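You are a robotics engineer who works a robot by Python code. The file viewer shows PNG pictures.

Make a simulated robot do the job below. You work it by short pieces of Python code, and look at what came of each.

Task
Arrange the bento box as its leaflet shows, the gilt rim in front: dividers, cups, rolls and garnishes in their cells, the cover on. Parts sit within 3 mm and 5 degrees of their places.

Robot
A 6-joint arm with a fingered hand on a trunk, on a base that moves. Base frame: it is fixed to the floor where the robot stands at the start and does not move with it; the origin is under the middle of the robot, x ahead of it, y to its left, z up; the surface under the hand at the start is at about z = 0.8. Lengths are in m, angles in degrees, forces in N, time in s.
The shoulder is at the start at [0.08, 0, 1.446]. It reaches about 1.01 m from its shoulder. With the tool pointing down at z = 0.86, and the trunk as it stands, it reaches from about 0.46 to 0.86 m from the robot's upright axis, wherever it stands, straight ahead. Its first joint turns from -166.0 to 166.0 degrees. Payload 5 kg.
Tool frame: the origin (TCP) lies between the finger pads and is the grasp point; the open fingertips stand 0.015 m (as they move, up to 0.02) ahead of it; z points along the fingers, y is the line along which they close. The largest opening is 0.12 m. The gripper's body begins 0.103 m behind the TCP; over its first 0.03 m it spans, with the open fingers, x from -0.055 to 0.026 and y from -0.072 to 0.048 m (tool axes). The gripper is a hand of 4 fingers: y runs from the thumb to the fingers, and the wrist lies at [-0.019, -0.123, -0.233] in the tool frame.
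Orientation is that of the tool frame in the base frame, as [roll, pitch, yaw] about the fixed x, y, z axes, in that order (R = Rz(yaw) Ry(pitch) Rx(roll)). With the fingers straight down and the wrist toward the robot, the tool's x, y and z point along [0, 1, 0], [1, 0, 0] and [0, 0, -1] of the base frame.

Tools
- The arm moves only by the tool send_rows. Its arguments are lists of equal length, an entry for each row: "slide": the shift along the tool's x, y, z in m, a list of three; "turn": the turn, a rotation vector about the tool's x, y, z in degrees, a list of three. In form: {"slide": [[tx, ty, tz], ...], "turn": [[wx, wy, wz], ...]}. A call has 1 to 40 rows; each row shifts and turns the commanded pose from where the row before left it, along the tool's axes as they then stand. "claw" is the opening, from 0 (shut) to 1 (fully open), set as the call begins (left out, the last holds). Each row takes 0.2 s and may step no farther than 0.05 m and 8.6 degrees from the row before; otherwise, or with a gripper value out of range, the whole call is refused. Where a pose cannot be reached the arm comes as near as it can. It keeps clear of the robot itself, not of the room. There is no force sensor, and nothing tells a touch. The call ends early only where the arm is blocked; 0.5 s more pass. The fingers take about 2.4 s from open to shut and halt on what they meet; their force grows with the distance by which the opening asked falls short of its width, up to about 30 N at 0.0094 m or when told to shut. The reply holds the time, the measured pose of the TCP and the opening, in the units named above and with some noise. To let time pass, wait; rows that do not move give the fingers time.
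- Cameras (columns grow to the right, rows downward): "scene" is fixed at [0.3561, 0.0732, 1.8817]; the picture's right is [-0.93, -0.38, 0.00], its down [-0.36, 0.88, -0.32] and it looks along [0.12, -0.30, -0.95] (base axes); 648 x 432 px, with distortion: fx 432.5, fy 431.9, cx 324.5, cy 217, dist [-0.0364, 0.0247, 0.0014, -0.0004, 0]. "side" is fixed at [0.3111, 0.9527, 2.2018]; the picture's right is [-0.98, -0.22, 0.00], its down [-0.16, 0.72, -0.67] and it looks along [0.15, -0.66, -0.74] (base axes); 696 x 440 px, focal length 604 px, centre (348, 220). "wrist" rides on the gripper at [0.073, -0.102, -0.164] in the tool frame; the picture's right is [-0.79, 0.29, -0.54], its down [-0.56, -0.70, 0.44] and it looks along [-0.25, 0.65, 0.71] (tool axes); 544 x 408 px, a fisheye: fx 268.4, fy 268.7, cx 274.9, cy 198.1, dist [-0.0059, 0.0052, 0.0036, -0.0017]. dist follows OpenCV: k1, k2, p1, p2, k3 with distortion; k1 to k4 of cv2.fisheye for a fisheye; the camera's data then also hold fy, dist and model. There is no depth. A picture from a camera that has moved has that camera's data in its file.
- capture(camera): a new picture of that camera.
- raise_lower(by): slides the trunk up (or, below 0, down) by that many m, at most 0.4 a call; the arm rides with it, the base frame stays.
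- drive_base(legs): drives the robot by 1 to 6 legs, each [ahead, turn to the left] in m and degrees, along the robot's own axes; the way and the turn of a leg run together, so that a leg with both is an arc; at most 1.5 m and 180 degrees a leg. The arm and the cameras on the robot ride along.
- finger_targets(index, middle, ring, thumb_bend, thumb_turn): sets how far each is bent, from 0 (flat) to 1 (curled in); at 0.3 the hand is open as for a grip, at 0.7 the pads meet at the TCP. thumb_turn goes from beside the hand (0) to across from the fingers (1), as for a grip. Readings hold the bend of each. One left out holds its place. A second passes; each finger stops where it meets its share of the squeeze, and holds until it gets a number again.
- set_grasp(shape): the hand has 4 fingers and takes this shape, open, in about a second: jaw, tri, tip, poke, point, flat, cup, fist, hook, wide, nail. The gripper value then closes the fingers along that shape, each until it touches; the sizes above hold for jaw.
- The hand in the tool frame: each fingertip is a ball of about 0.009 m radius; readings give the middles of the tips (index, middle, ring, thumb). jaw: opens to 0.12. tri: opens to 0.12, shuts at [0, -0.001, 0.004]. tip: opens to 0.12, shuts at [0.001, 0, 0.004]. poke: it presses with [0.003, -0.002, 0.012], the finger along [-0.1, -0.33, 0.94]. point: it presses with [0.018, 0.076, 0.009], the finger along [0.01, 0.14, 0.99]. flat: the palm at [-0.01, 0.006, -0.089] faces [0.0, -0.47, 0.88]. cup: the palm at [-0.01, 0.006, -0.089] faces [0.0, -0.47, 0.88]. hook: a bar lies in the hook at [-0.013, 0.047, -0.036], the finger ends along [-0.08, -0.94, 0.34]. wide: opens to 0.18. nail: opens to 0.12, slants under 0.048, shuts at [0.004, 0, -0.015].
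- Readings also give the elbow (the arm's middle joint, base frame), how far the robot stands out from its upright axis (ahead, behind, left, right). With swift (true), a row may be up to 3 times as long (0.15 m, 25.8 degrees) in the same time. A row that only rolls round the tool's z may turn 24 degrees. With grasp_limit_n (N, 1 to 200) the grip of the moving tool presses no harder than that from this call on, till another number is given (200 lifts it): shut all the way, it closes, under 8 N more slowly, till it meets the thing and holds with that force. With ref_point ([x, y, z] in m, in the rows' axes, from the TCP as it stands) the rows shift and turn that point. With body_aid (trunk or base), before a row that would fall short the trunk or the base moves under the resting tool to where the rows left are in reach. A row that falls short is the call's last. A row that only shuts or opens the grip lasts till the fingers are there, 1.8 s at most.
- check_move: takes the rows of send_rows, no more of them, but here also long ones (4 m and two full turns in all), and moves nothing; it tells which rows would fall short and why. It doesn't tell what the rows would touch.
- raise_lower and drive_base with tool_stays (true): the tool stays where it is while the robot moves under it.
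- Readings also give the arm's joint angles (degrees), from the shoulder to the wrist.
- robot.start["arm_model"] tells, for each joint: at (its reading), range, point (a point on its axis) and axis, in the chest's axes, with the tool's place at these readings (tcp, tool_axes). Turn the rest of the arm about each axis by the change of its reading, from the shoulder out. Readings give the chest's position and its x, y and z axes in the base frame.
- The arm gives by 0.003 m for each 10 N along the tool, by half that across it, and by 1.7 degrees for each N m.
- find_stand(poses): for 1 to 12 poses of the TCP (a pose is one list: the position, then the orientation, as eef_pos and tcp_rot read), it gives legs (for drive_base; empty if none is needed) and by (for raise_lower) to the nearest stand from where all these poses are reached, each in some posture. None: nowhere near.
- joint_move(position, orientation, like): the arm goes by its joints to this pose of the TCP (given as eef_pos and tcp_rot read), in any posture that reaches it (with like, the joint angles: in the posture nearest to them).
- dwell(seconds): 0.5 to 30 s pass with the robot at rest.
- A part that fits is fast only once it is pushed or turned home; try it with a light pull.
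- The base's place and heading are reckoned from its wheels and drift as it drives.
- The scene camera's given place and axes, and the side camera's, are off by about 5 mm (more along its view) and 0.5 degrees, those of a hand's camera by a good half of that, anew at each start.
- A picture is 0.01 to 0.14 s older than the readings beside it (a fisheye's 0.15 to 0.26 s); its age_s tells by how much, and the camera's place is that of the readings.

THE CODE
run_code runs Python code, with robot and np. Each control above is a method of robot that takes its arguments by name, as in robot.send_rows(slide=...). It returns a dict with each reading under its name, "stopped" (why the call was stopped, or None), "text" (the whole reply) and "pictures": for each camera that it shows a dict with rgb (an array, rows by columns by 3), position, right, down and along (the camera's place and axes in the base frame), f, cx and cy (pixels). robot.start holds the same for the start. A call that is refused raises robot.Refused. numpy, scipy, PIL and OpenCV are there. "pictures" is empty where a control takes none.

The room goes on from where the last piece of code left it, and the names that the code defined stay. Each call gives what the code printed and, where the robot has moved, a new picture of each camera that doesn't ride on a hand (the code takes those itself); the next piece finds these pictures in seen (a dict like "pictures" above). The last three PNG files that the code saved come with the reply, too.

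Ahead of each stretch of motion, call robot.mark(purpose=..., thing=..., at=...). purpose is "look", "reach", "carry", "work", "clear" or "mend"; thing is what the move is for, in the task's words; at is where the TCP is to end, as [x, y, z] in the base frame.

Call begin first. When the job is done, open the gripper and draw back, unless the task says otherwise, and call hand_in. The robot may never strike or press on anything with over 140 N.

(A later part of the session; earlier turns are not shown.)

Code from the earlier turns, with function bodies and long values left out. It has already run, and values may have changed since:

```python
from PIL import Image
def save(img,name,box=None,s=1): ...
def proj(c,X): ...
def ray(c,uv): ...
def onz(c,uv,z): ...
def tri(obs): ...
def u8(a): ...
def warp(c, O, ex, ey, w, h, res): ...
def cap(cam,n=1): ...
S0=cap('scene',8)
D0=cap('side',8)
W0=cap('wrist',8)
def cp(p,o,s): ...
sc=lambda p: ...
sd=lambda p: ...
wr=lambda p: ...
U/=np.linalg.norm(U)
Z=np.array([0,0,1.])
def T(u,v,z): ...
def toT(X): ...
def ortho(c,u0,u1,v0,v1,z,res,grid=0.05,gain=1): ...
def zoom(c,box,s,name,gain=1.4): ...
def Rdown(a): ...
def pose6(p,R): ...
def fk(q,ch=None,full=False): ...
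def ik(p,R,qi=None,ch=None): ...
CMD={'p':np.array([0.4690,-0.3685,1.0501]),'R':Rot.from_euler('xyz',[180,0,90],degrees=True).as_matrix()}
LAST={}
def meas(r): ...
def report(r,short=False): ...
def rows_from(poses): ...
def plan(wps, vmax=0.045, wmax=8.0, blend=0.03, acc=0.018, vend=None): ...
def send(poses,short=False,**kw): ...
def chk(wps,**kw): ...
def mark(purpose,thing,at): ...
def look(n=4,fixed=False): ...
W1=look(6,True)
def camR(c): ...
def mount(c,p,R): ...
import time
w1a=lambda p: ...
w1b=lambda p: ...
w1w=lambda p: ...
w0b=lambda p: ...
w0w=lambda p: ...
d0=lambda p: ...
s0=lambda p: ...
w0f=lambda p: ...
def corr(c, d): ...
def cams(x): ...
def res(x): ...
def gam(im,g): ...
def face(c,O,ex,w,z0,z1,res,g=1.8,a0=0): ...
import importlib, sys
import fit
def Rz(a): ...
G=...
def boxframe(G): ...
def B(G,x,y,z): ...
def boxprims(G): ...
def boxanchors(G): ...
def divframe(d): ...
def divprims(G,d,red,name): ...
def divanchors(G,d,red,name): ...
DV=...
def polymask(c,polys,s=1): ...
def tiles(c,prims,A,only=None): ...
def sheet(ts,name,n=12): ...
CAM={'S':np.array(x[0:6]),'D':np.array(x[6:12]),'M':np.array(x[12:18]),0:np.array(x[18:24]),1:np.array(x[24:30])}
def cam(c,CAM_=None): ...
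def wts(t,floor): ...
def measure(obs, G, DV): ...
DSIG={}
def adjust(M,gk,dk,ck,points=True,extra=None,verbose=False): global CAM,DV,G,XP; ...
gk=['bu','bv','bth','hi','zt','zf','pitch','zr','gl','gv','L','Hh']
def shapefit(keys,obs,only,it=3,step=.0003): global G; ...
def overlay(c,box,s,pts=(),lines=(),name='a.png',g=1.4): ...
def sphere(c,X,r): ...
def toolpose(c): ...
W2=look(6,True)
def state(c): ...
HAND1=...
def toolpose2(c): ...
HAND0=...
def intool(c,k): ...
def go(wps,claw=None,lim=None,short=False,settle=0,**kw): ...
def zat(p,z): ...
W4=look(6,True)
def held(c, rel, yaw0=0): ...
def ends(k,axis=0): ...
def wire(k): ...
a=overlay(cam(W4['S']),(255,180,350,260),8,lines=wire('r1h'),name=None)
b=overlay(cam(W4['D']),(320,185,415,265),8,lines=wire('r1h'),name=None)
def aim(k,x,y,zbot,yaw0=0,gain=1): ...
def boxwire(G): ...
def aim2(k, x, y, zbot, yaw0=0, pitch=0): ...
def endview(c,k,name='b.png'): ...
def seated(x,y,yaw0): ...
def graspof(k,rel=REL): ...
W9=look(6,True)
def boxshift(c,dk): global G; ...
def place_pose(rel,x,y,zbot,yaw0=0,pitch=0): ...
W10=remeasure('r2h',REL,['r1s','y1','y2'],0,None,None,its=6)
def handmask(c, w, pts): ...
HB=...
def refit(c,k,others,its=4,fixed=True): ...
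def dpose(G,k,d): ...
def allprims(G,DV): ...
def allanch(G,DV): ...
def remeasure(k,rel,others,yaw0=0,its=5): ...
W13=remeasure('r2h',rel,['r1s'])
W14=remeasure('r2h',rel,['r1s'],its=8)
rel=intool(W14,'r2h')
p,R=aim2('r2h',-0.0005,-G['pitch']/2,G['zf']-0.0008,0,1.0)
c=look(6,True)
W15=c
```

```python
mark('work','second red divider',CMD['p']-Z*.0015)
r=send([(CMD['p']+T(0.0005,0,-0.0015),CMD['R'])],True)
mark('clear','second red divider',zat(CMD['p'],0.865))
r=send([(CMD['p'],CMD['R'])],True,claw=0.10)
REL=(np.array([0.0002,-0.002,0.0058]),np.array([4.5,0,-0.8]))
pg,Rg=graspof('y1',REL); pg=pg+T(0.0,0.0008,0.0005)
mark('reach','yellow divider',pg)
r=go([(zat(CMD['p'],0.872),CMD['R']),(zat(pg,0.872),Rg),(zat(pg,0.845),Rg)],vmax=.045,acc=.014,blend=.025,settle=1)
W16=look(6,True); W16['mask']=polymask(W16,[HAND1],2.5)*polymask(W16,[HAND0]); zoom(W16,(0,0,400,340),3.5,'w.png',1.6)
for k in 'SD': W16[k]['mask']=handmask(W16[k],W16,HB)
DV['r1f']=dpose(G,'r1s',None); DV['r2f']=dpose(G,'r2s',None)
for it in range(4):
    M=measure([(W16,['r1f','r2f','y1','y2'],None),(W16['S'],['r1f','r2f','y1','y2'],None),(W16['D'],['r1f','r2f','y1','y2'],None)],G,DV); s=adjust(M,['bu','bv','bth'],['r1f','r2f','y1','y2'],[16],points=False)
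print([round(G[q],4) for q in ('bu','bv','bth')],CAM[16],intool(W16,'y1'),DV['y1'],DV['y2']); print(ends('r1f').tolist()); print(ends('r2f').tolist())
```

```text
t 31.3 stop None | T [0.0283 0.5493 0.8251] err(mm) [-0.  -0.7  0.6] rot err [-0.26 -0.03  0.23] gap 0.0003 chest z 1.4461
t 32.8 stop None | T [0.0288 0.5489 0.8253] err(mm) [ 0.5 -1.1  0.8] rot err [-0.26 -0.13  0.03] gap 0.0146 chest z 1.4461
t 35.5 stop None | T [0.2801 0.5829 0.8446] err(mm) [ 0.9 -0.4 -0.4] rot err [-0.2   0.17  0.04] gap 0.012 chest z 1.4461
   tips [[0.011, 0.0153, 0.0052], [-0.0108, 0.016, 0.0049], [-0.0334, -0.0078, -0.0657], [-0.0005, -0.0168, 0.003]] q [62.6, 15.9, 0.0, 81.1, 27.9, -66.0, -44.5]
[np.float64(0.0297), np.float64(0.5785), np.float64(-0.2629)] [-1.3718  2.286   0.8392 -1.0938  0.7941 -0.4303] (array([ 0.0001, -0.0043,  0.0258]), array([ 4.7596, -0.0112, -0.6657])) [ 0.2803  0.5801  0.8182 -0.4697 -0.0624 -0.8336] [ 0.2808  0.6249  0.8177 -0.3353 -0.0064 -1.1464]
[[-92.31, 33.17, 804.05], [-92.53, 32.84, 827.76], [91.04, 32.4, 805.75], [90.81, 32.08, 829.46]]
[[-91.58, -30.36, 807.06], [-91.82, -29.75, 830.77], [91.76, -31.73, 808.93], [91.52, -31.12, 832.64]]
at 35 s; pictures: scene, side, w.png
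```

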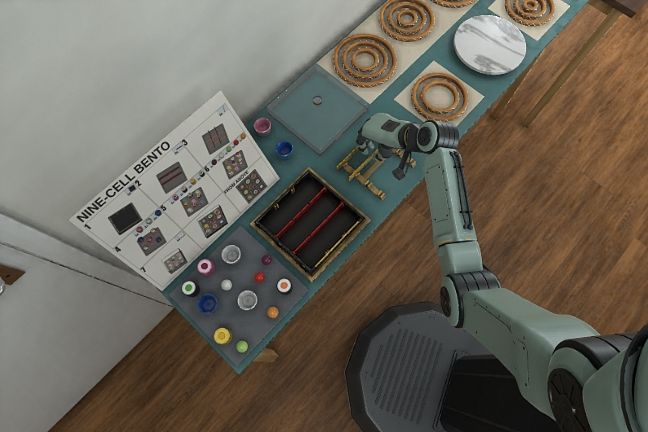

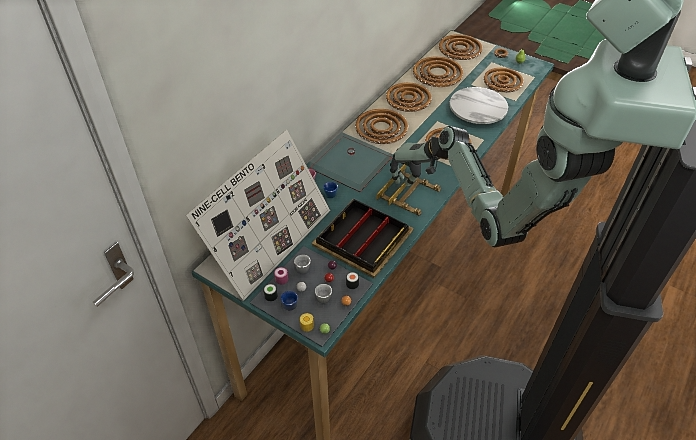

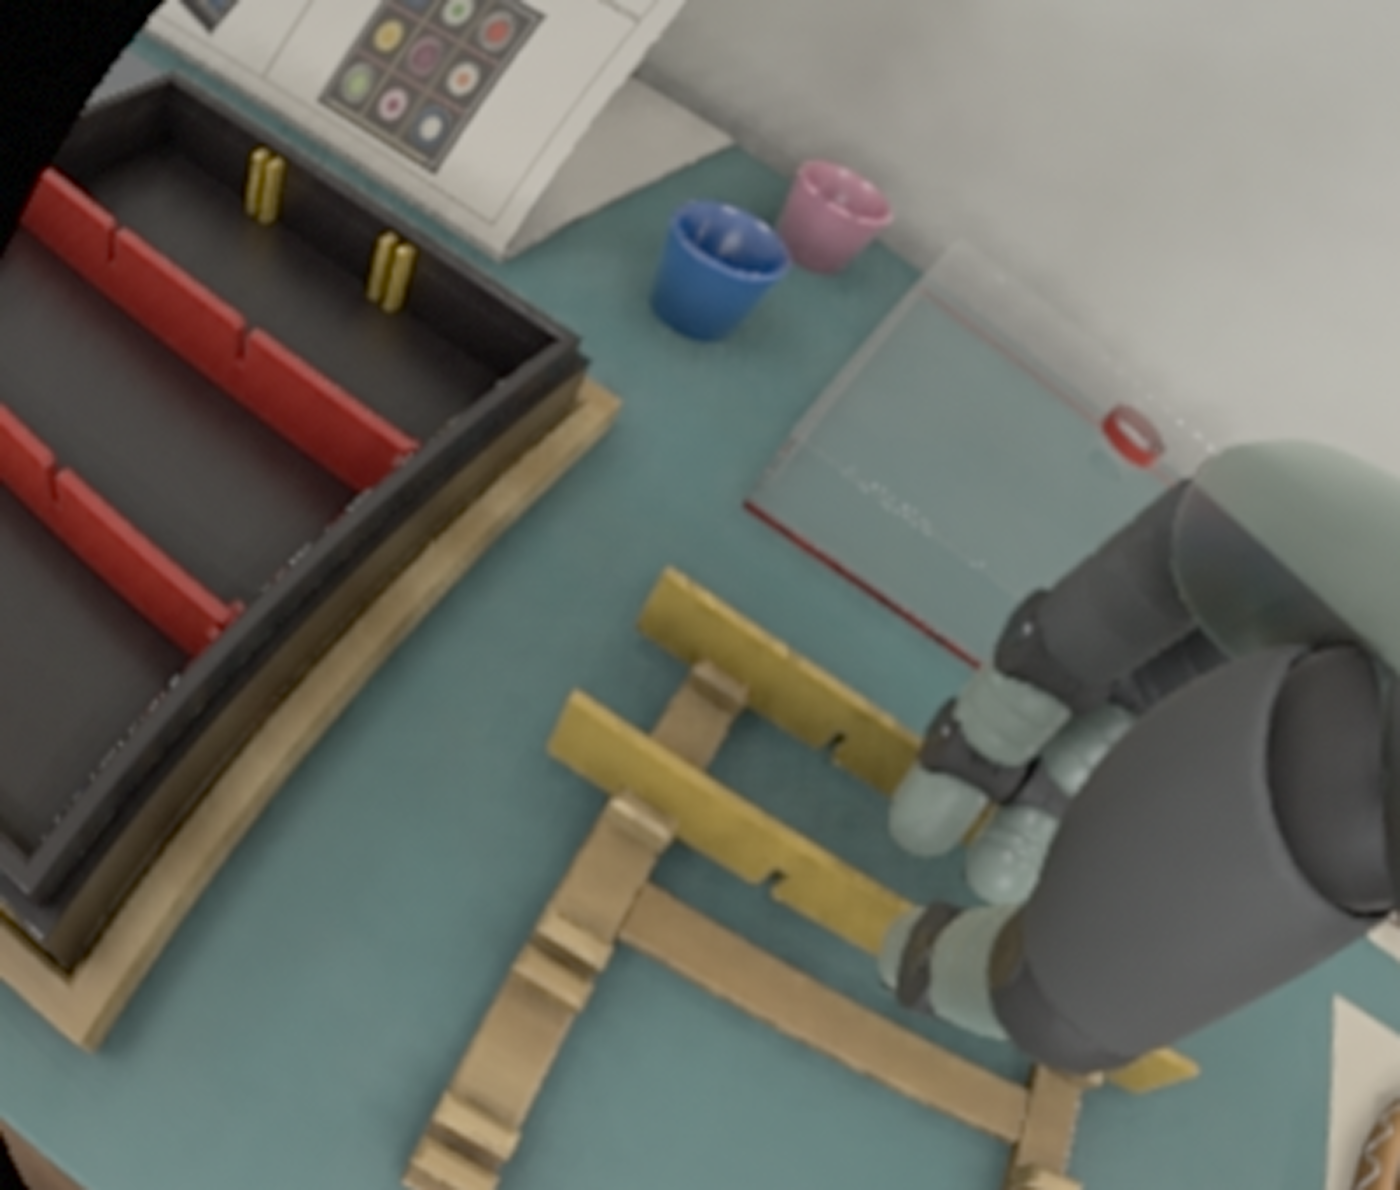

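```python
G['zd']=0.808; G['o1']=-0.0005; G['o2']=0.0; G['o3']=0.; G['o4']=0.
SEAT={'r1s':[0,1,0,'o1'],'r2s':[0,-1,0,'o2'],'y1s':[-1,0,90,'o3'],'y2s':[1,0,90,'o4']}
def dpose(G,k,d):
    if k in SEAT:
        a,b,yaw,o=SEAT[k]; o=(G[o],0) if yaw==0 else (0,G[o])
        return np.r_[toT(B(G,a*G['pitch']/2+o[0],b*G['pitch']/2+o[1],G['zd']+G['Hh']/2)),0,0,G['bth'],yaw]
    return d
DV['y1s']=dpose(G,'y1s',None); DV['y2s']=dpose(G,'y2s',None)
old=boxprims
def boxprims(G):
    P=old(G); R,t=boxframe(G); hi=G['hi']; P[1]=fit.cbox(np.array([-hi,-hi,0.803]),np.array([hi,hi,G['zd']]),R,t,'floor'); P[0]=fit.cbox(np.array([-G['hb'],-G['hb'],0.801]),np.array([G['hb'],G['hb'],G['zd']-.001]),R,t,'board'); return P
Gk=dict(G); DV['y1']=np.array([0.2792,0.5810,0.8171,0,0,-.5]); DV['y2']=np.array([0.2795,0.6257,0.8171,0,0,-.55])
rs=['r1s','r2s']; bx=['rib','rim','gilt','r1s','r2s']
for it in range(3):
    M=measure([(W16,rs,bx),(W16['S'],rs,bx),(W16['D'],rs,bx),(W9,['r1s'],bx),(W10,['r1s','r2h'],['rib0','ribT0','ribB0','ribT2','gilt','r1s'])],G,DV); s=adjust(M,['bu','bv','bth','zd','o1','o2'],[],[16,9,10],points=False,verbose=True)
print({k:round(float(v),4) for k,v in G.items()},CAM[16])
for it in range(3):
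    M=measure([(W16,['y1','y2'],['y1','y2'])],G,DV); s=adjust(M,[],[],[16],points=False)
print(CAM[16],intool(W16,'y1'))
```

```text
rms 0.7041150276455383 step 2.1098574232783633
rms 0.7028349805923326 step 1.0668213013264765
rms 0.6884448504687755 step 0.5672775384153906
{'bu': 0.0294, 'bv': 0.5784, 'bth': -0.3408, 'hi': 0.0933, 'tw': 0.004, 'zt': 0.8339, 'zf': 0.81, 'pitch': 0.0616, 'gap': 0.004, 'rw': 0.003, 'rd': 0.005, 'zr': 0.8312, 'rc': 0.001, 'gl': 0.0801, 'gw': 0.004, 'gv': 0.0953, 'ho': 0.1, 'zl': 0.827, 'L': 0.1834, 'Hh': 0.0237, 'th': 0.003, 'nw': 0.0035, 'nc': 0.0012, 'zb': 0.808, 'hb': 0.112, 'zd': 0.8094, 'o1': -0.0001, 'o2': 0.0004, 'o3': 0.0, 'o4': 0.0} [-2.4788  1.5055  1.7601 -1.3059  0.0146 -0.8896]
[-2.9134  2.0483  2.3674  0.3761 -0.542  -2.1567] (array([ 0.    , -0.0042,  0.0259]), array([ 4.2892,  0.0568, -0.7336]))
at 35 s; pictures: none, as the robot has not moved
```

```python
pg,Rg=graspof('y1',REL); p2,R2=toolpose2(W16); print(toT(CMD['p']-p2))
pc=pg+0.5*(CMD['p']-p2)+T(0,0.0003,0.0); print(toT(pc-CMD['p']))
RELH=(np.array([0.0,-0.002,0.0035]),np.array([5.0,0.3,-0.9]))
ph,Rh=place_pose(RELH,-G['pitch']/2,0.0,G['zt']+0.005,90,0.8); ph=ph+T(0,0,0.0005)
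chk([(pc,CMD['R']),(zat(pc,0.884),CMD['R']),(zat(ph,0.884),Rh),(ph,Rh),(ph-Z*.03,Rh)])
print(ik(ph,Rh,LAST['joint angles']))
r=go([(pc,CMD['R'])],vmax=.012,acc=.006)
```

```text
[-0.0001 -0.      0.0018]
[ 0.0002 -0.0004 -0.0211]
16 every row is in reach
fingertips at the last pose, as now bent (base frame): [[0.536, -0.186, 0.822], [0.557, -0.195, 0.823], [0.565, -0.23, 0.892], [0.535, -0.219, 0.822]]
(array([  39.1371,   23.9931,    0.    ,   70.3898,   41.5659, -103.7082, -100.3896]), np.float64(6.603833173762344e-14))
t 36.7 stop None | T [0.2789 0.584  0.8252] err(mm) [-0.5  1.2  1.3] rot err [-0.2   0.07  0.04] gap 0.012 chest z 1.4461
   tips [[0.011, 0.0153, 0.0052], [-0.0108, 0.016, 0.0049], [-0.0334, -0.0078, -0.0657], [-0.0005, -0.0168, 0.003]] q [62.5, 15.9, 0.0, 77.7, 28.6, -62.9, -46.1]
at 37 s; pictures: scene, side
```

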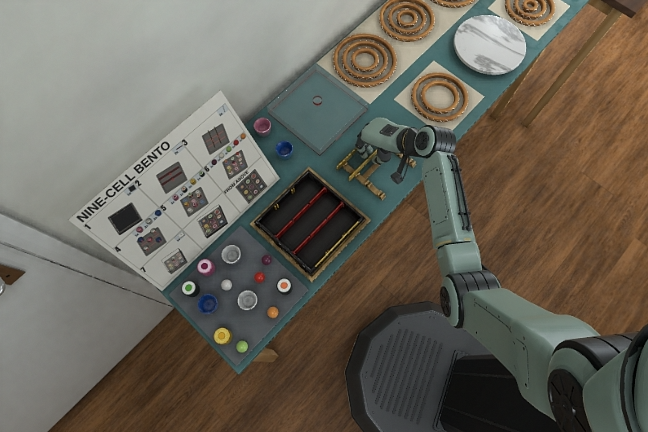

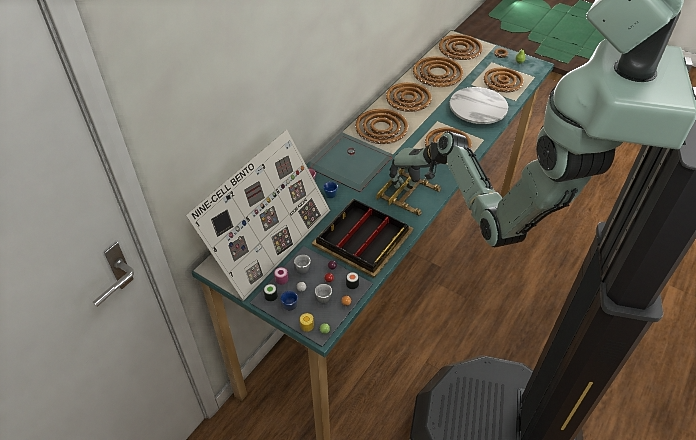

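```python
r=send([(CMD['p'],CMD['R'])],True,claw=0.0,grasp_limit_n=14)
mark('carry','yellow divider',zat(ph,0.826))
r=go([(zat(CMD['p'],0.862),CMD['R']),(zat(CMD['p'],0.884)-U*.02,CMD['R']),(zat(ph,0.884),Rh),(ph,Rh)],vmax=.04,acc=.012,blend=.025,settle=1)
c=look(6,True); W17=c; c['mask']=polymask(c,[HAND0]); DV['y1h']=held(c,RELH,90)
def ends(k):
    R,t=divframe(dpose(G,k,DV[k])); Rb,tb=boxframe(G); out=[]
    for s in (-1,1):
        for h in (-1,1): out.append(Rb.T@(R@[s*G['L']/2,0,h*G['Hh']/2]+t-tb))
    return np.round(np.array(out)*1000,1)
refit(c,'y1h',rs,7); endview(c,'y1h'); zoom(c,(60,80,440,408),3.6,'w.png',1.8)
```

```text
t 38.2 stop None | T [0.2787 0.5839 0.8249] err(mm) [-0.7  1.1  1. ] rot err [-0.2   0.07  0.04] gap 0.0 chest z 1.4461
t 42.3 stop None | T [-0.0039  0.5789  0.8553] err(mm) [-0.7  0.4  0.4] rot err [-0.16 -0.01 -0.1 ] gap 0.0 chest z 1.4461
   tips [[0.0105, 0.0065, 0.0054], [-0.0109, 0.0079, 0.0038], [-0.0333, -0.0063, -0.078], [-0.0002, -0.0095, 0.003]] q [39.1, 24.1, 0.0, 70.2, 41.6, -103.7, -100.2]
rms 0.75 box [np.float64(0.029), np.float64(0.5782), np.float64(-0.4077)] [-0.0031  0.5788  0.8518  1.0391 -7.6625  0.2477 90.    ] [-0.0935 -3.2408  3.3104 -0.1822  0.8252  0.3927]
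[[-29.4, -91.0, 838.4], [-32.5, -91.5, 861.9], [-31.7, 92.3, 841.6], [-34.9, 91.8, 865.1]]
(array([-0.0009, -0.0026,  0.0023]), array([12.7275, -0.0491, -1.8046]))
at 42 s; pictures: scene, side, b.png, w.png
```

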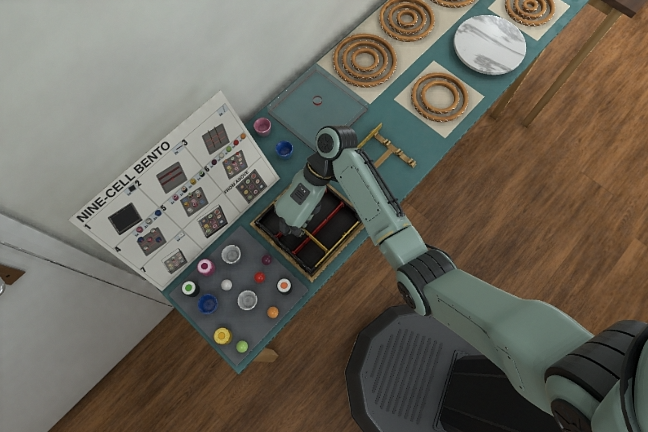

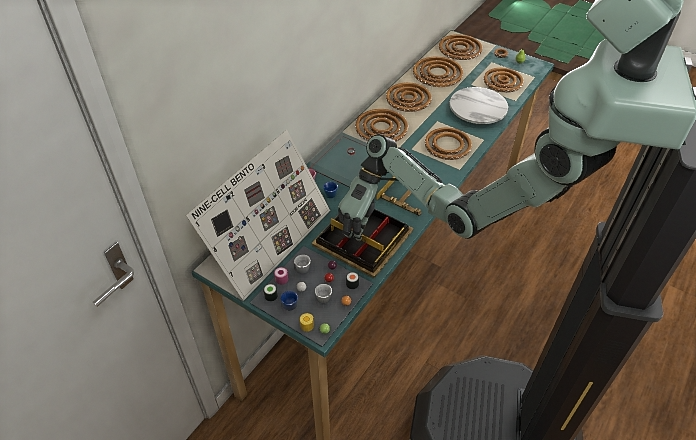

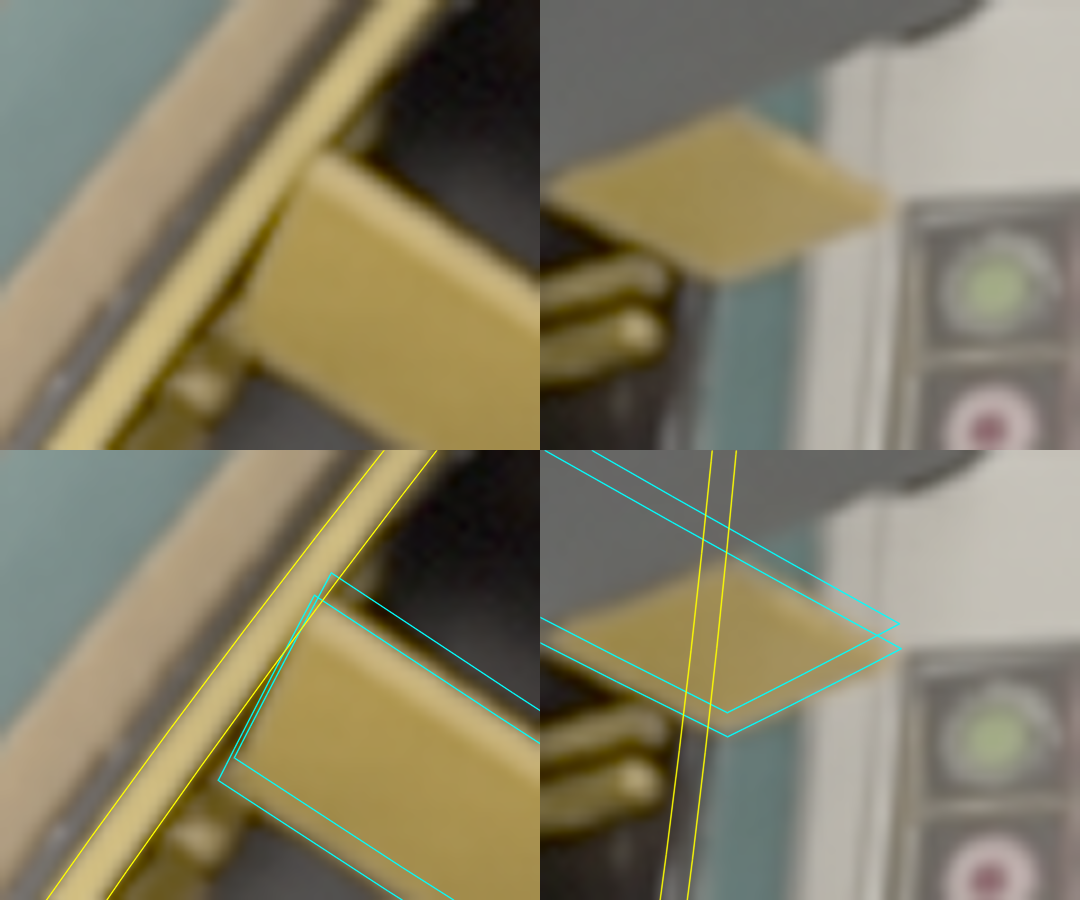

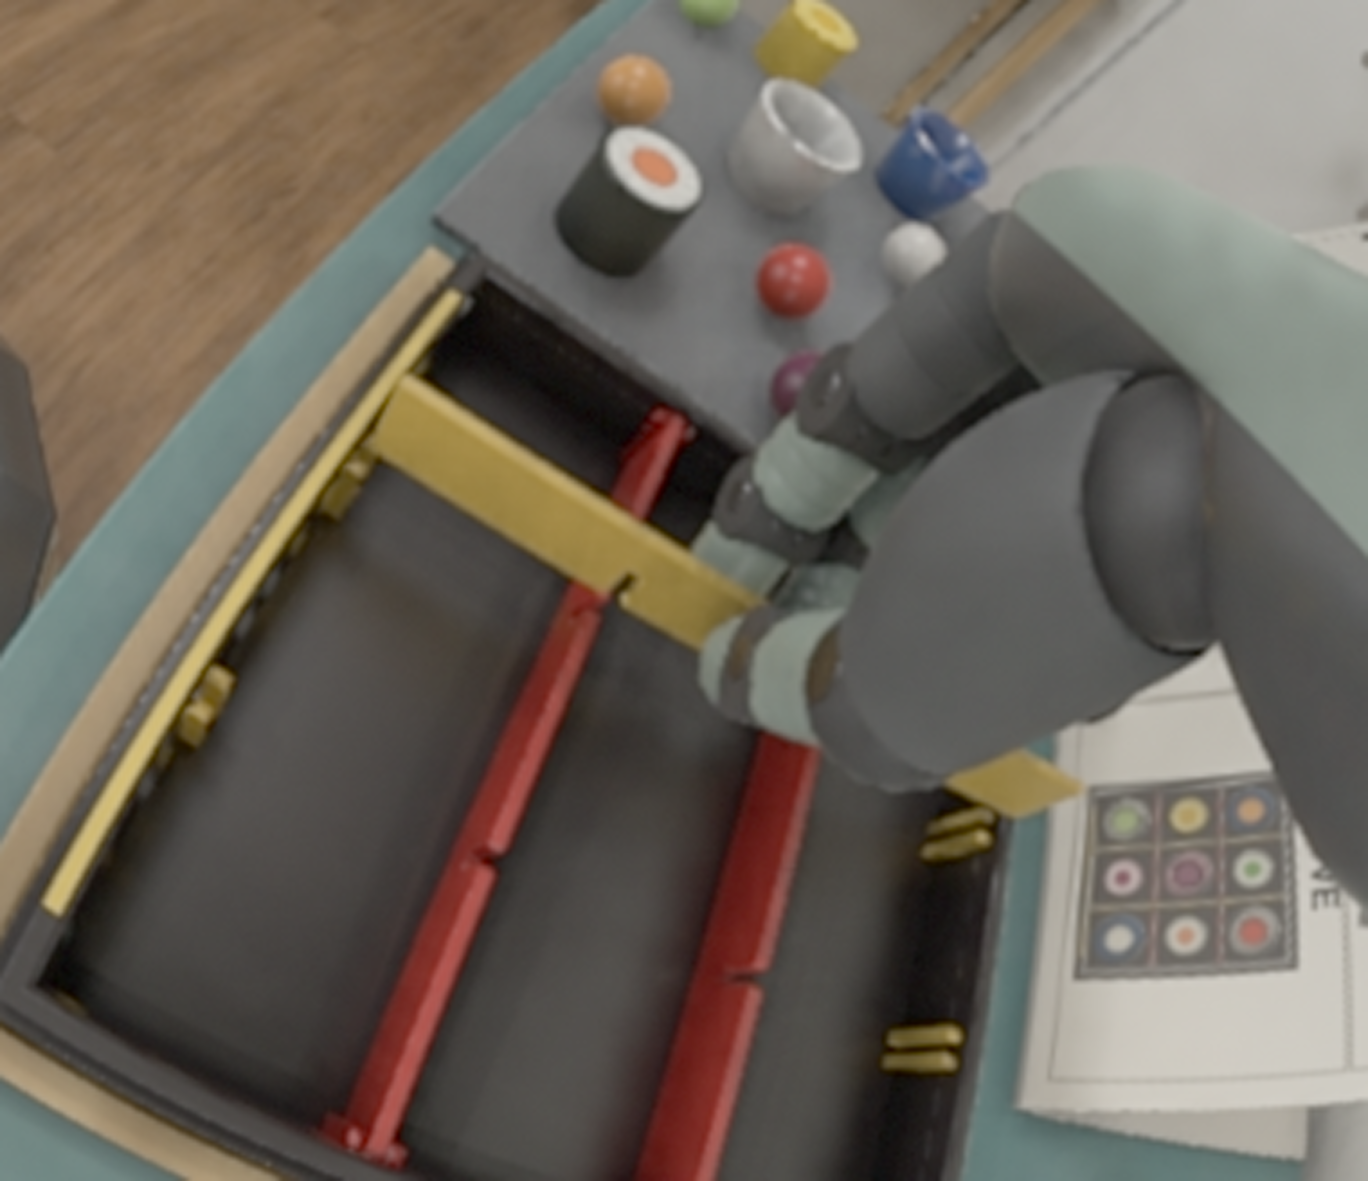

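```python
src=open('fit.py').read().replace("nm=(p['name'],j)","nm=(p['name'],0 if p['name'] in MERGE else j)").replace("SS=4","SS=4\nMERGE=()")
open('fit.py','w').write(src); importlib.reload(fit)
def refit(c,k,others,its=3,fixed=True,pre=4):
    obs=[(c,[k]+others,['rib','rim','gilt',k]+[o for o in others if o.endswith('s')])]
    if fixed:
        for key in 'SD': c[key]['mask']=handmask(c[key],c,HB); obs.append((c[key],[k]+others,['rib','gilt',k]+[o for o in others if o.endswith('s')]))
    for it in range(pre+its):
        fit.MERGE=(k,) if it<pre else ()
        M=measure(obs,G,DV); s=adjust(M,['bu','bv','bth'] if fixed else [],[k],[c['id']],points=False)
        if it==pre-1: print(' outline',ends(k).tolist())
    fit.MERGE=()
    c['M']=M; print('rms',round(np.sqrt(np.mean(s.fun**2)),2),'box',[round(float(G[q]),4) for q in ('bu','bv','bth')],DV[k],CAM[c['id']]); print(ends(k).tolist()); print(intool(c,k))
DV['y1h']=held(W17,RELH,90); refit(W17,'y1h',rs); endview(W17,'y1h')
c=W17; a=overlay(cam(c['S']),(265,195,345,275),9,lines=wire('y1h'),name=None); b=overlay(cam(c['D']),(320,195,400,275),9,lines=wire('y1h'),name=None)
Image.fromarray(np.hstack([a,b])).save('a.png')
```

```text
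Traceback (most recent call last):
  File "code45", line 3, in <module>
    open('fit.py','w').write(src); importlib.reload(fit)
                                   ~~~~~~~~~~~~~~~~^^^^^
ImportError: module fit not in sys.modules
at 42 s; pictures: none, as the robot has not moved
```

```python
import types
def loadfit():
    global fit
    fit=types.ModuleType('fit'); exec(open('fit.py').read(),fit.__dict__)
loadfit(); print(fit.MERGE)
def refit(c,k,others,its=3,fixed=True,pre=4):
    obs=[(c,[k]+others,['rib','rim','gilt',k]+[o for o in others if o.endswith('s')])]
    if fixed:
        for key in 'SD': c[key]['mask']=handmask(c[key],c,HB); obs.append((c[key],[k]+others,['rib','gilt',k]+[o for o in others if o.endswith('s')]))
    for it in range(pre+its):
        fit.MERGE=(k,) if it<pre else ()
        M=measure(obs,G,DV); s=adjust(M,['bu','bv','bth'] if fixed else [],[k],[c['id']],points=False)
        if it==pre-1: print(' outline',ends(k).tolist())
    fit.MERGE=()
    c['M']=M; print('rms',round(np.sqrt(np.mean(s.fun**2)),2),'box',[round(float(G[q]),4) for q in ('bu','bv','bth')],DV[k],CAM[c['id']]); print(ends(k).tolist()); print(intool(c,k))
DV['y1h']=held(W17,RELH,90); refit(W17,'y1h',rs); endview(W17,'y1h')
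c=W17; a=overlay(cam(c['S']),(265,195,345,275),9,lines=wire('y1h'),name=None); b=overlay(cam(c['D']),(320,195,400,275),9,lines=wire('y1h'),name=None)
Image.fromarray(np.hstack([a,b])).save('a.png')
```

```text
()
 outline [[-33.6, -91.0, 835.2], [-32.8, -91.8, 858.9], [-32.4, 92.3, 841.3], [-31.6, 91.5, 865.0]]
rms 0.78 box [0.0285, 0.5782, -0.4056] [-0.0041  0.5787  0.8497  2.0995 -1.6915 -0.5016 90.    ] [ 0.5591 -3.9304  3.9206 -0.0008  0.7027  0.8349]
[[-32.4, -90.9, 834.5], [-33.1, -91.8, 858.2], [-32.2, 92.3, 841.2], [-32.9, 91.4, 864.9]]
(array([-0.0007, -0.0024,  0.0046]), array([ 6.7687, -1.1091, -1.0612]))
at 42 s; pictures: b.png, a.png
```

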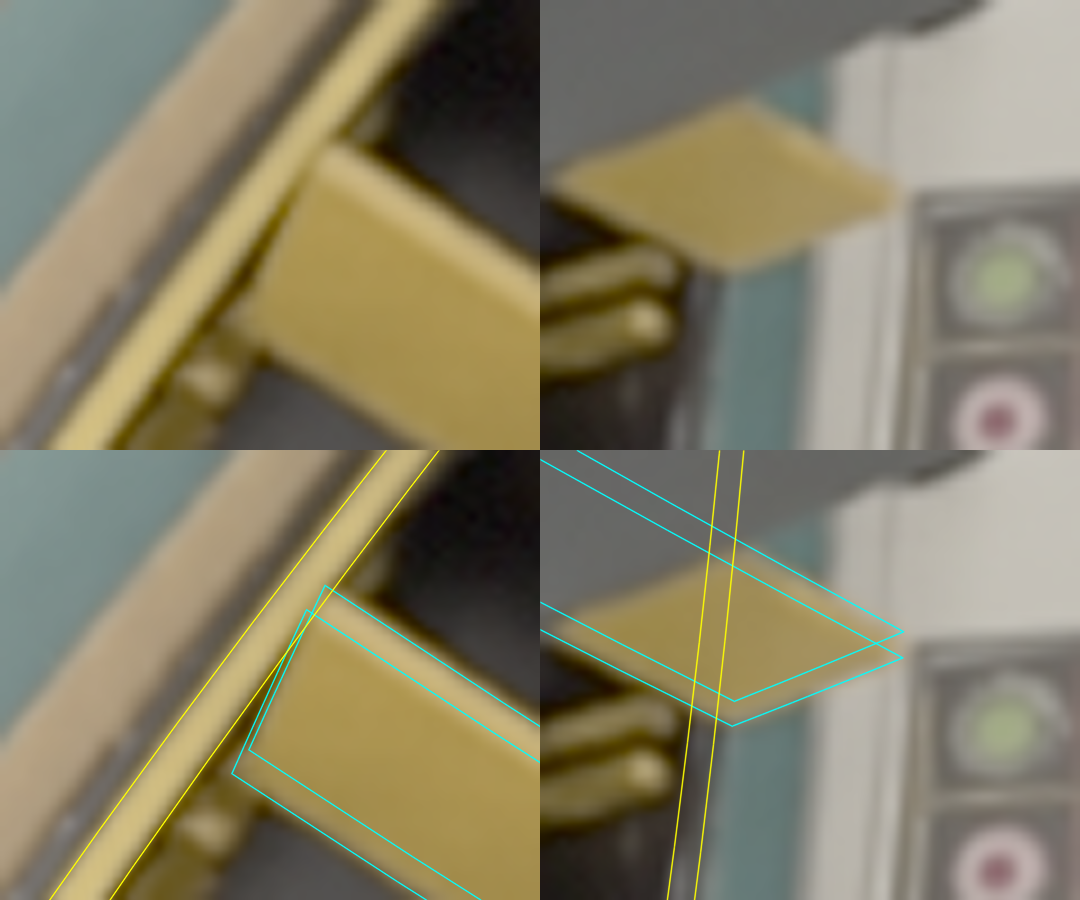

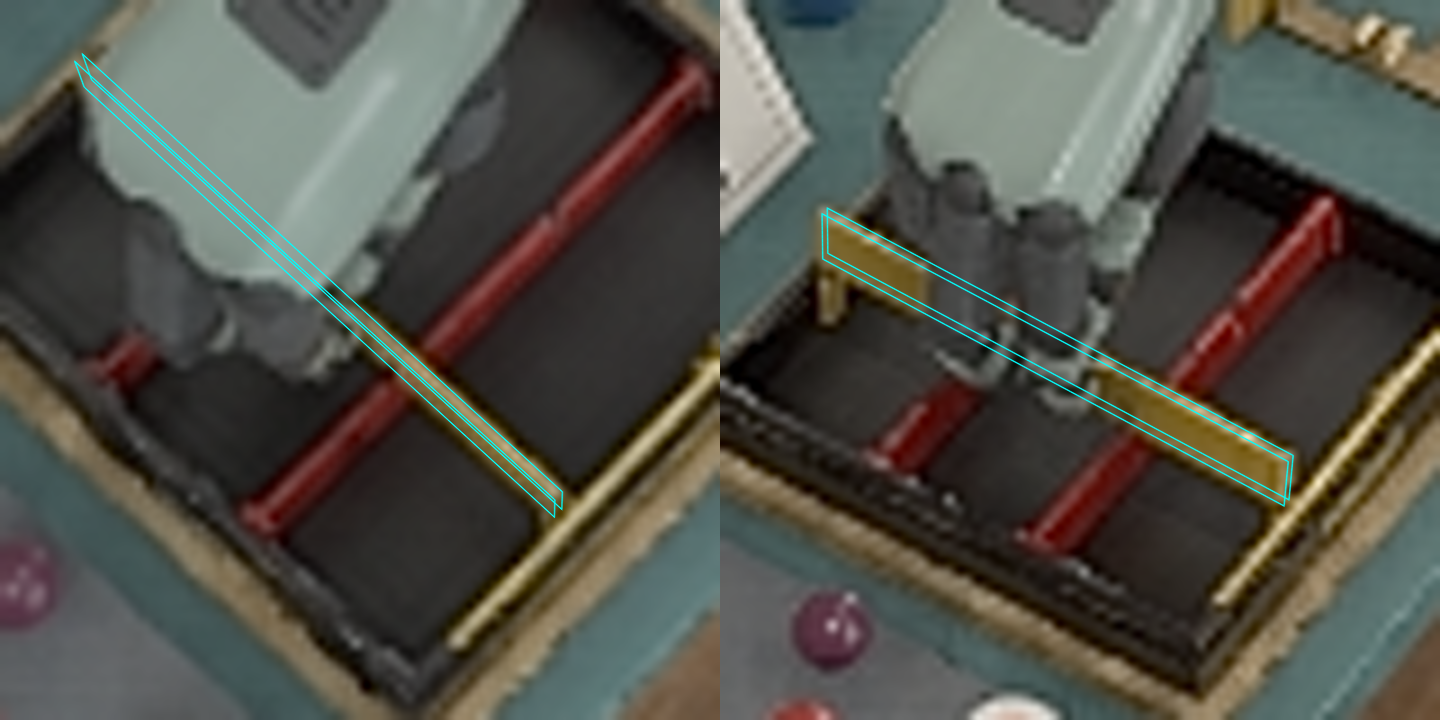

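```python
DV['r1']=np.array([0.2785,0.4915,0.8170,0.6,0,-.48]); DV['r2']=np.array([0.2787,0.5363,0.8169,1.1,0,-.52])
GA=dict(bu=0.0302,bv=0.578,bth=-0.4765)  # the box before it gave way
def asB(c,GA,G): return c
rb=['r1','r2','y1','y2']
def measure2(obs):
    out=[]
    for c,dk,only,early in obs:
        G_={**G,**{k:G[k]+G['d'+k] for k in GA}} if early else G
        m=measure([(c,dk,only)],G_,DV)[0]
        out.append((m[0],[('A' if early and k[:3] in('rib','rim','gil') else '')+k for k in m[1]],m[2],m[3],m[4]))
    return out
G.update(bu=0.0293,bv=0.5784,bth=-0.33,dbu=0.0009,dbv=-0.0004,dbth=-0.15)
_aa=allanch
def allanch(G,DV):
    A=_aa(G,DV)
    if EARLY: A.update({'A'+k:v for k,v in boxanchors({**G,**{k:G[k]+G['d'+k] for k in GA}}).items()})
    return A
EARLY=False
nb=['rib','gilt']
OBS=[(W0,rb,None,1),(W1,rb,None,1),(W2,rb,None,1),(S0,rb,None,1),(D0,rb,None,1),(W4,['r1h','r2','y1','y2'],nb+['r2|','y1|c','y2|c'],1),
     (W16,rs+['y1','y2'],None,0),(W16['S'],rs+['y1','y2'],None,0),(W16['D'],rs+['y1','y2'],None,0),(W10,['r1s','r2h'],['ribT0','ribB0','ribT2','gilt','r1s'],0),
     (W17,rs+['y1h'],None,0),(W17['S'],rs+['y1h'],nb+rs+['y1h'],0),(W17['D'],rs+['y1h'],nb+rs+['y1h'],0)]
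DV['r1h']=np.array([0.0285,0.6076,0.8509,-3.86,0.06,-0.16,0]); DV['r2h']=np.array([0.0308,0.5472,0.8537,-1.66,-1.17,-0.02,0])
DSIG['y1']=DSIG['y2']=DSIG['r1']
sv=np.r_[[.0006]*3,[np.radians(.1)]*3]
def ex(G_,DV_,C_): return [(G_['L']-.184)/.0002,(G_['pitch']-.062)/.0001]
t0=time.time()
for it in range(3):
    EARLY=False; M=measure2(OBS); EARLY=True
    s=adjust(M,gk+['zd','o1','o2','dbu','dbv','dbth'],rb+['y1h'],['S','D','M',0,1,2,4,10,16,17],extra=None,verbose=True)
EARLY=False
print(time.time()-t0,{k:round(float(v),4) for k,v in G.items()}); print({k:CAM[k] for k in ['S','D','M',0,1,2,4,10,16,17]}); print(ends('y1h').tolist(),intool(W17,'y1h'))
```

```text
rms 0.5758554406006154 step 4.47388127191795
rms 0.5743875513770282 step 5.7866645332369915
rms 0.5628850389594213 step 4.939480150949202
46.72688412666321 {'bu': 0.0304, 'bv': 0.5796, 'bth': -0.317, 'hi': 0.0932, 'tw': 0.004, 'zt': 0.8346, 'zf': 0.8107, 'pitch': 0.0621, 'gap': 0.004, 'rw': 0.003, 'rd': 0.005, 'zr': 0.8318, 'rc': 0.001, 'gl': 0.0799, 'gw': 0.004, 'gv': 0.0954, 'ho': 0.1, 'zl': 0.827, 'L': 0.1838, 'Hh': 0.0242, 'th': 0.003, 'nw': 0.0035, 'nc': 0.0012, 'zb': 0.808, 'hb': 0.112, 'zd': 0.8096, 'o1': -0.0003, 'o2': 0.0004, 'o3': 0.0, 'o4': 0.0, 'dbu': 0.0011, 'dbv': -0.0002, 'dbth': -0.1424}
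{'S': array([-0.7714,  0.2336,  0.0711,  0.0183, -0.1185,  1.4633]), 'D': array([-0.0345,  0.1285, -0.0044,  0.0974, -0.0445, -0.1701]), 'M': array([ 0.766 ,  0.0368,  0.3848,  0.5162, -0.3469,  0.1518]), 0: array([-0.0259,  0.6788,  0.4592,  0.0664, -0.036 ,  0.9399]), 1: array([ 1.9603,  0.3488, -0.6655,  0.4219, -4.8719, -2.0488]), 2: array([ 1.8095, -1.0534, -2.6137, -0.7142,  0.7009,  0.092 ]), 4: array([-0.2175, -1.1661, -0.5365,  0.274 ,  0.6833,  0.2222]), 10: array([-0.8949,  0.3338,  1.0057, -0.5718, -0.086 ,  0.7184]), 16: array([-1.4169,  1.2847,  1.5152,  0.1791, -1.2837, -1.4125]), 17: array([ 0.1362, -0.5061, -0.0253,  0.4246,  0.4007,  0.2805])}
[[-33.1, -90.8, 834.1], [-33.5, -91.8, 858.3], [-32.7, 92.8, 841.4], [-33.1, 91.8, 865.5]] (array([-0.0021, -0.0009,  0.005 ]), array([ 6.0062, -1.2422, -1.0501]))
at 42 s; pictures: none, as the robot has not moved
```

```python
def remeasure(k,rel,others,yaw0=0,its=3,pre=3):
    c=look(6,True); c['mask']=polymask(c,[HAND0]); DV[k]=held(c,rel,yaw0); refit(c,k,others,its,True,pre); return c
rel=intool(W17,'y1h')
p,R=aim2('y1h',-G['pitch']/2+0.0003,-0.0002,0.8356,90,0.7); print(toT(p-CMD['p']))
r=go([(p,R)],vmax=.003,wmax=1,acc=.002,settle=1,short=True)
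W18=remeasure('y1h',rel,rs,90); endview(W18,'y1h')
```

```text
[ 0.0024 -0.0006 -0.0021]
t 43.4 stop None | T [-0.0017  0.5774  0.8542] err(mm) [-1.  -0.6  1.4] rot err [ 0.   -0.21 -0.22] gap 0.0 chest z 1.4461
 outline [[-29.9, -91.7, 836.1], [-29.8, -92.0, 860.2], [-30.3, 92.0, 837.6], [-30.1, 91.8, 861.8]]
rms 0.57 box [0.0299, 0.5797, -0.4626] [-0.0005  0.5799  0.8484  0.6554  0.0365 -0.4639 90.    ] [-0.2742  0.5439  1.0178 -0.1569  0.9243 -0.7794]
[[-30.4, -91.8, 835.2], [-30.4, -92.1, 859.4], [-30.4, 91.9, 837.3], [-30.4, 91.7, 861.5]]
(array([-0.0018, -0.0009,  0.005 ]), array([ 5.7588, -0.9751, -1.1417]))
at 43 s; pictures: scene, side, b.png
```

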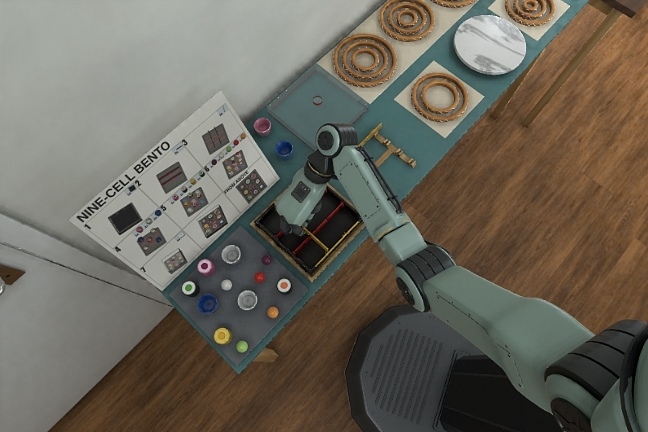

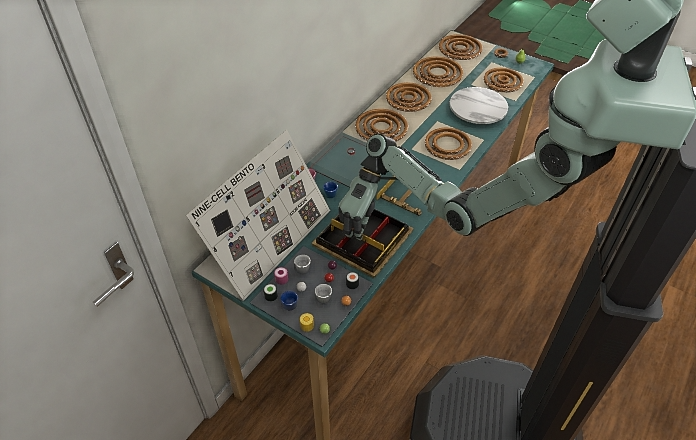

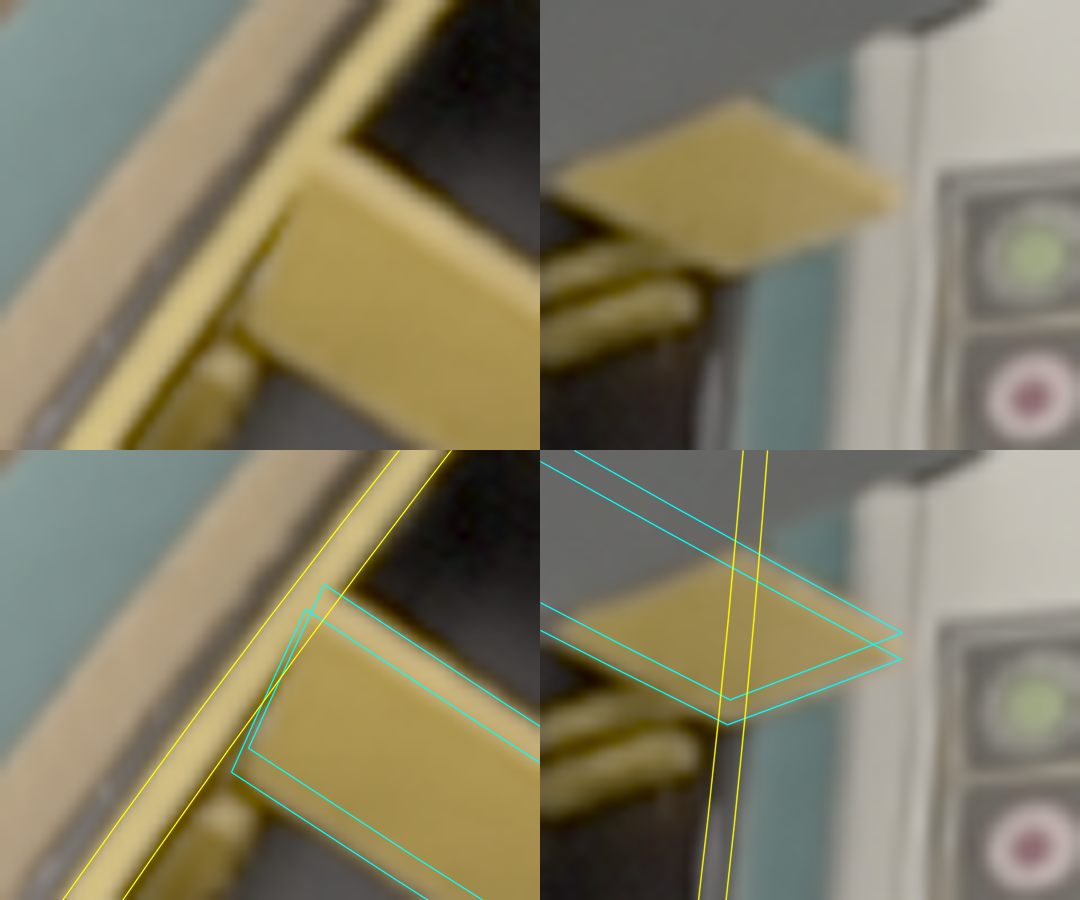

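```python
rel=intool(W18,'y1h')
p,R=aim2('y1h',-G['pitch']/2,-0.0002,0.8280,90,0.4); print(toT(p-CMD['p']))
r=go([(zat(p,CMD['p'][2]-.001),R),(p,R)],vmax=.003,wmax=1,acc=.002,blend=.001,settle=1,short=True)
W19=remeasure('y1h',rel,rs,90,3,4); endview(W19,'y1h')
```

```text
[-0.0006 -0.0001 -0.0083]
t 44.7 stop None | T [-0.0008  0.5771  0.8443] err(mm) [ 0.5 -0.8 -0.2] rot err [ 0.26 -0.18 -0.22] gap 0.0 chest z 1.4461
 outline [[-30.2, -92.7, 825.4], [-30.0, -93.5, 849.5], [-29.6, 90.9, 830.9], [-29.4, 90.2, 855.1]]
rms 0.6 box [0.0302, 0.5796, -0.4425] [-0.0002  0.5786  0.8404  3.1041  0.0263 -0.8995 90.    ] [ 0.6666  0.8074  1.0683 -0.0877  1.1853 -0.1125]
[[-31.0, -92.4, 823.3], [-31.0, -93.7, 847.5], [-29.6, 91.1, 833.3], [-29.6, 89.8, 857.4]]
(array([-0.0015, -0.0015,  0.0042]), array([ 5.7519, -3.5175, -0.8158]))
at 45 s; pictures: scene, side, b.png
```

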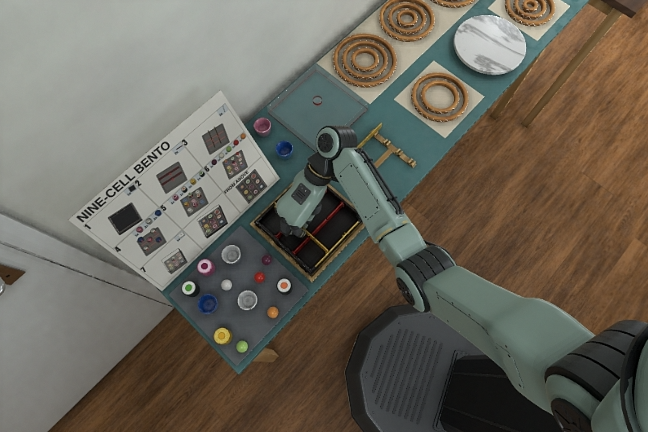

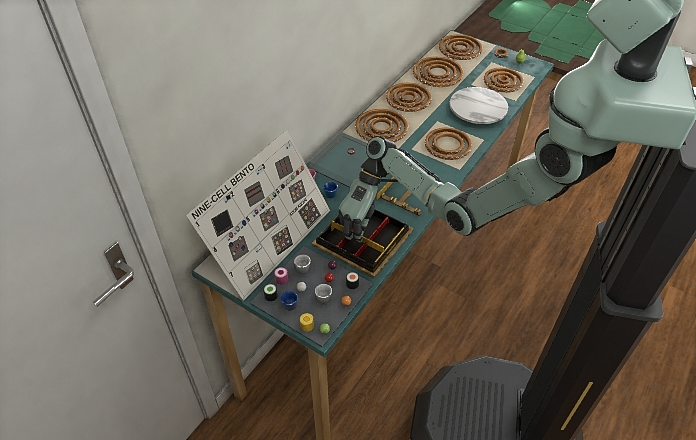

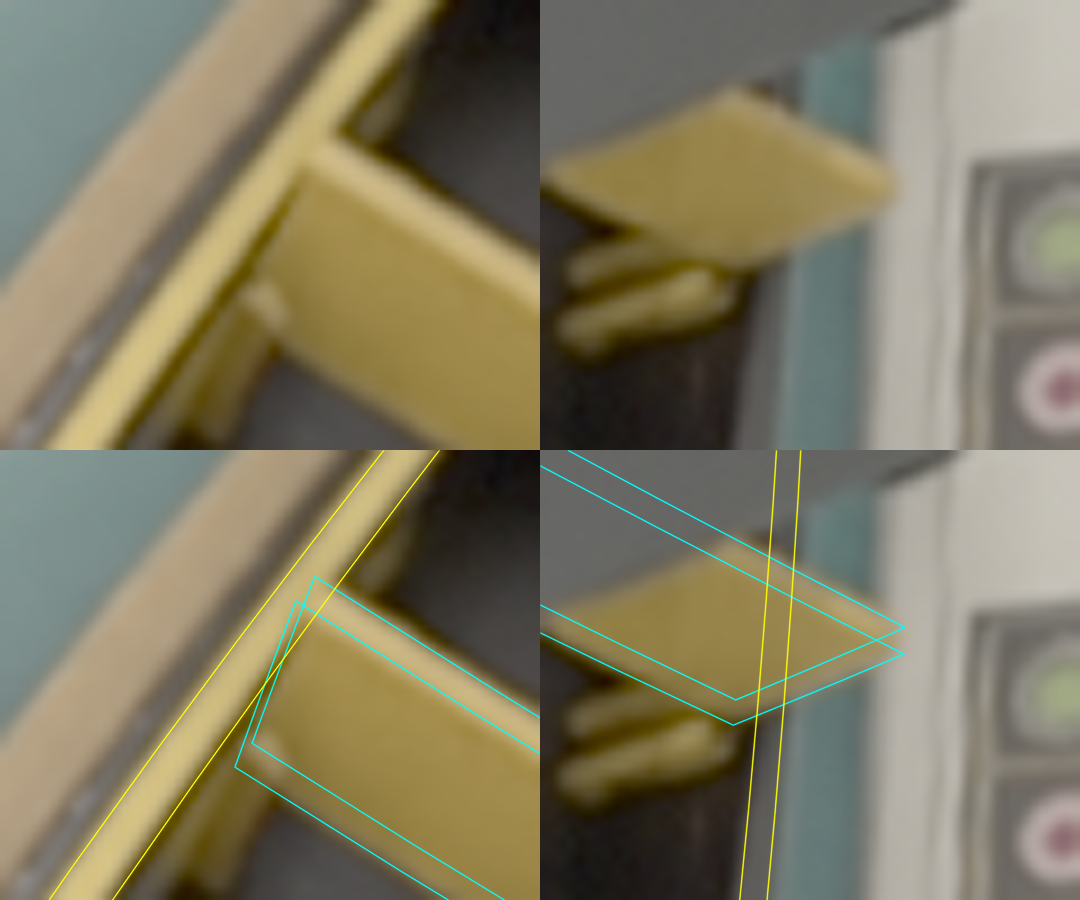

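```python
refit(W19,'y1h',rs,3,True,0)
rel=intool(W19,'y1h')
Rc,tc=divframe(DV['y1h']); e=ends('y1h'); pit=np.degrees((e[2,2]-e[0,2])/183.8); zb=(e[2,2]+e[0,2])/2000; yy=e[:,1].mean()/1000
p,R=aim2('y1h',-G['pitch']/2-0.0004,yy+0.0003,zb+0.0003,90,pit); print(toT(p-CMD['p']))
r=go([(p,R)],vmax=.002,wmax=.5,acc=.002,settle=1,short=True)
W20=remeasure('y1h',rel,rs,90,5,4); endview(W20,'y1h')
```

```text
rms 0.59 box [0.0304, 0.5796, -0.4538] [-0.0001  0.5787  0.8405  3.3888 -0.1951 -0.8105 90.    ] [ 0.4717  1.0265  0.7841 -0.1094  1.4963 -0.3274]
[[-31.0, -92.2, 823.0], [-31.1, -93.6, 847.2], [-29.9, 91.3, 833.9], [-30.0, 89.8, 858.0]]
(array([-0.0016, -0.0014,  0.0041]), array([ 5.9796, -3.764 , -0.9203]))
[-0.0009  0.0003  0.0003]
t 45.7 stop None | T [-0.0013  0.5792  0.8457] err(mm) [1.  1.  0.8] rot err [-0.14  0.06 -0.09] gap 0.0 chest z 1.4461
 outline [[-31.0, -91.4, 824.4], [-29.8, -92.5, 848.5], [-31.6, 92.2, 832.8], [-30.4, 91.1, 856.9]]
rms 0.65 box [0.0308, 0.5797, -0.3948] [ 0.0004  0.5797  0.8409  2.0628  2.9905  0.0608 90.    ] [-0.3665 -0.4569 -2.9386 -0.4501  1.0372 -0.3111]
[[-30.3, -91.5, 825.6], [-29.0, -92.4, 849.7], [-31.6, 92.1, 832.2], [-30.3, 91.3, 856.3]]
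(array([-0.0026, -0.0024,  0.0033]), array([ 3.1144, -2.6458, -1.2722]))
at 46 s; pictures: scene, side, b.png
```

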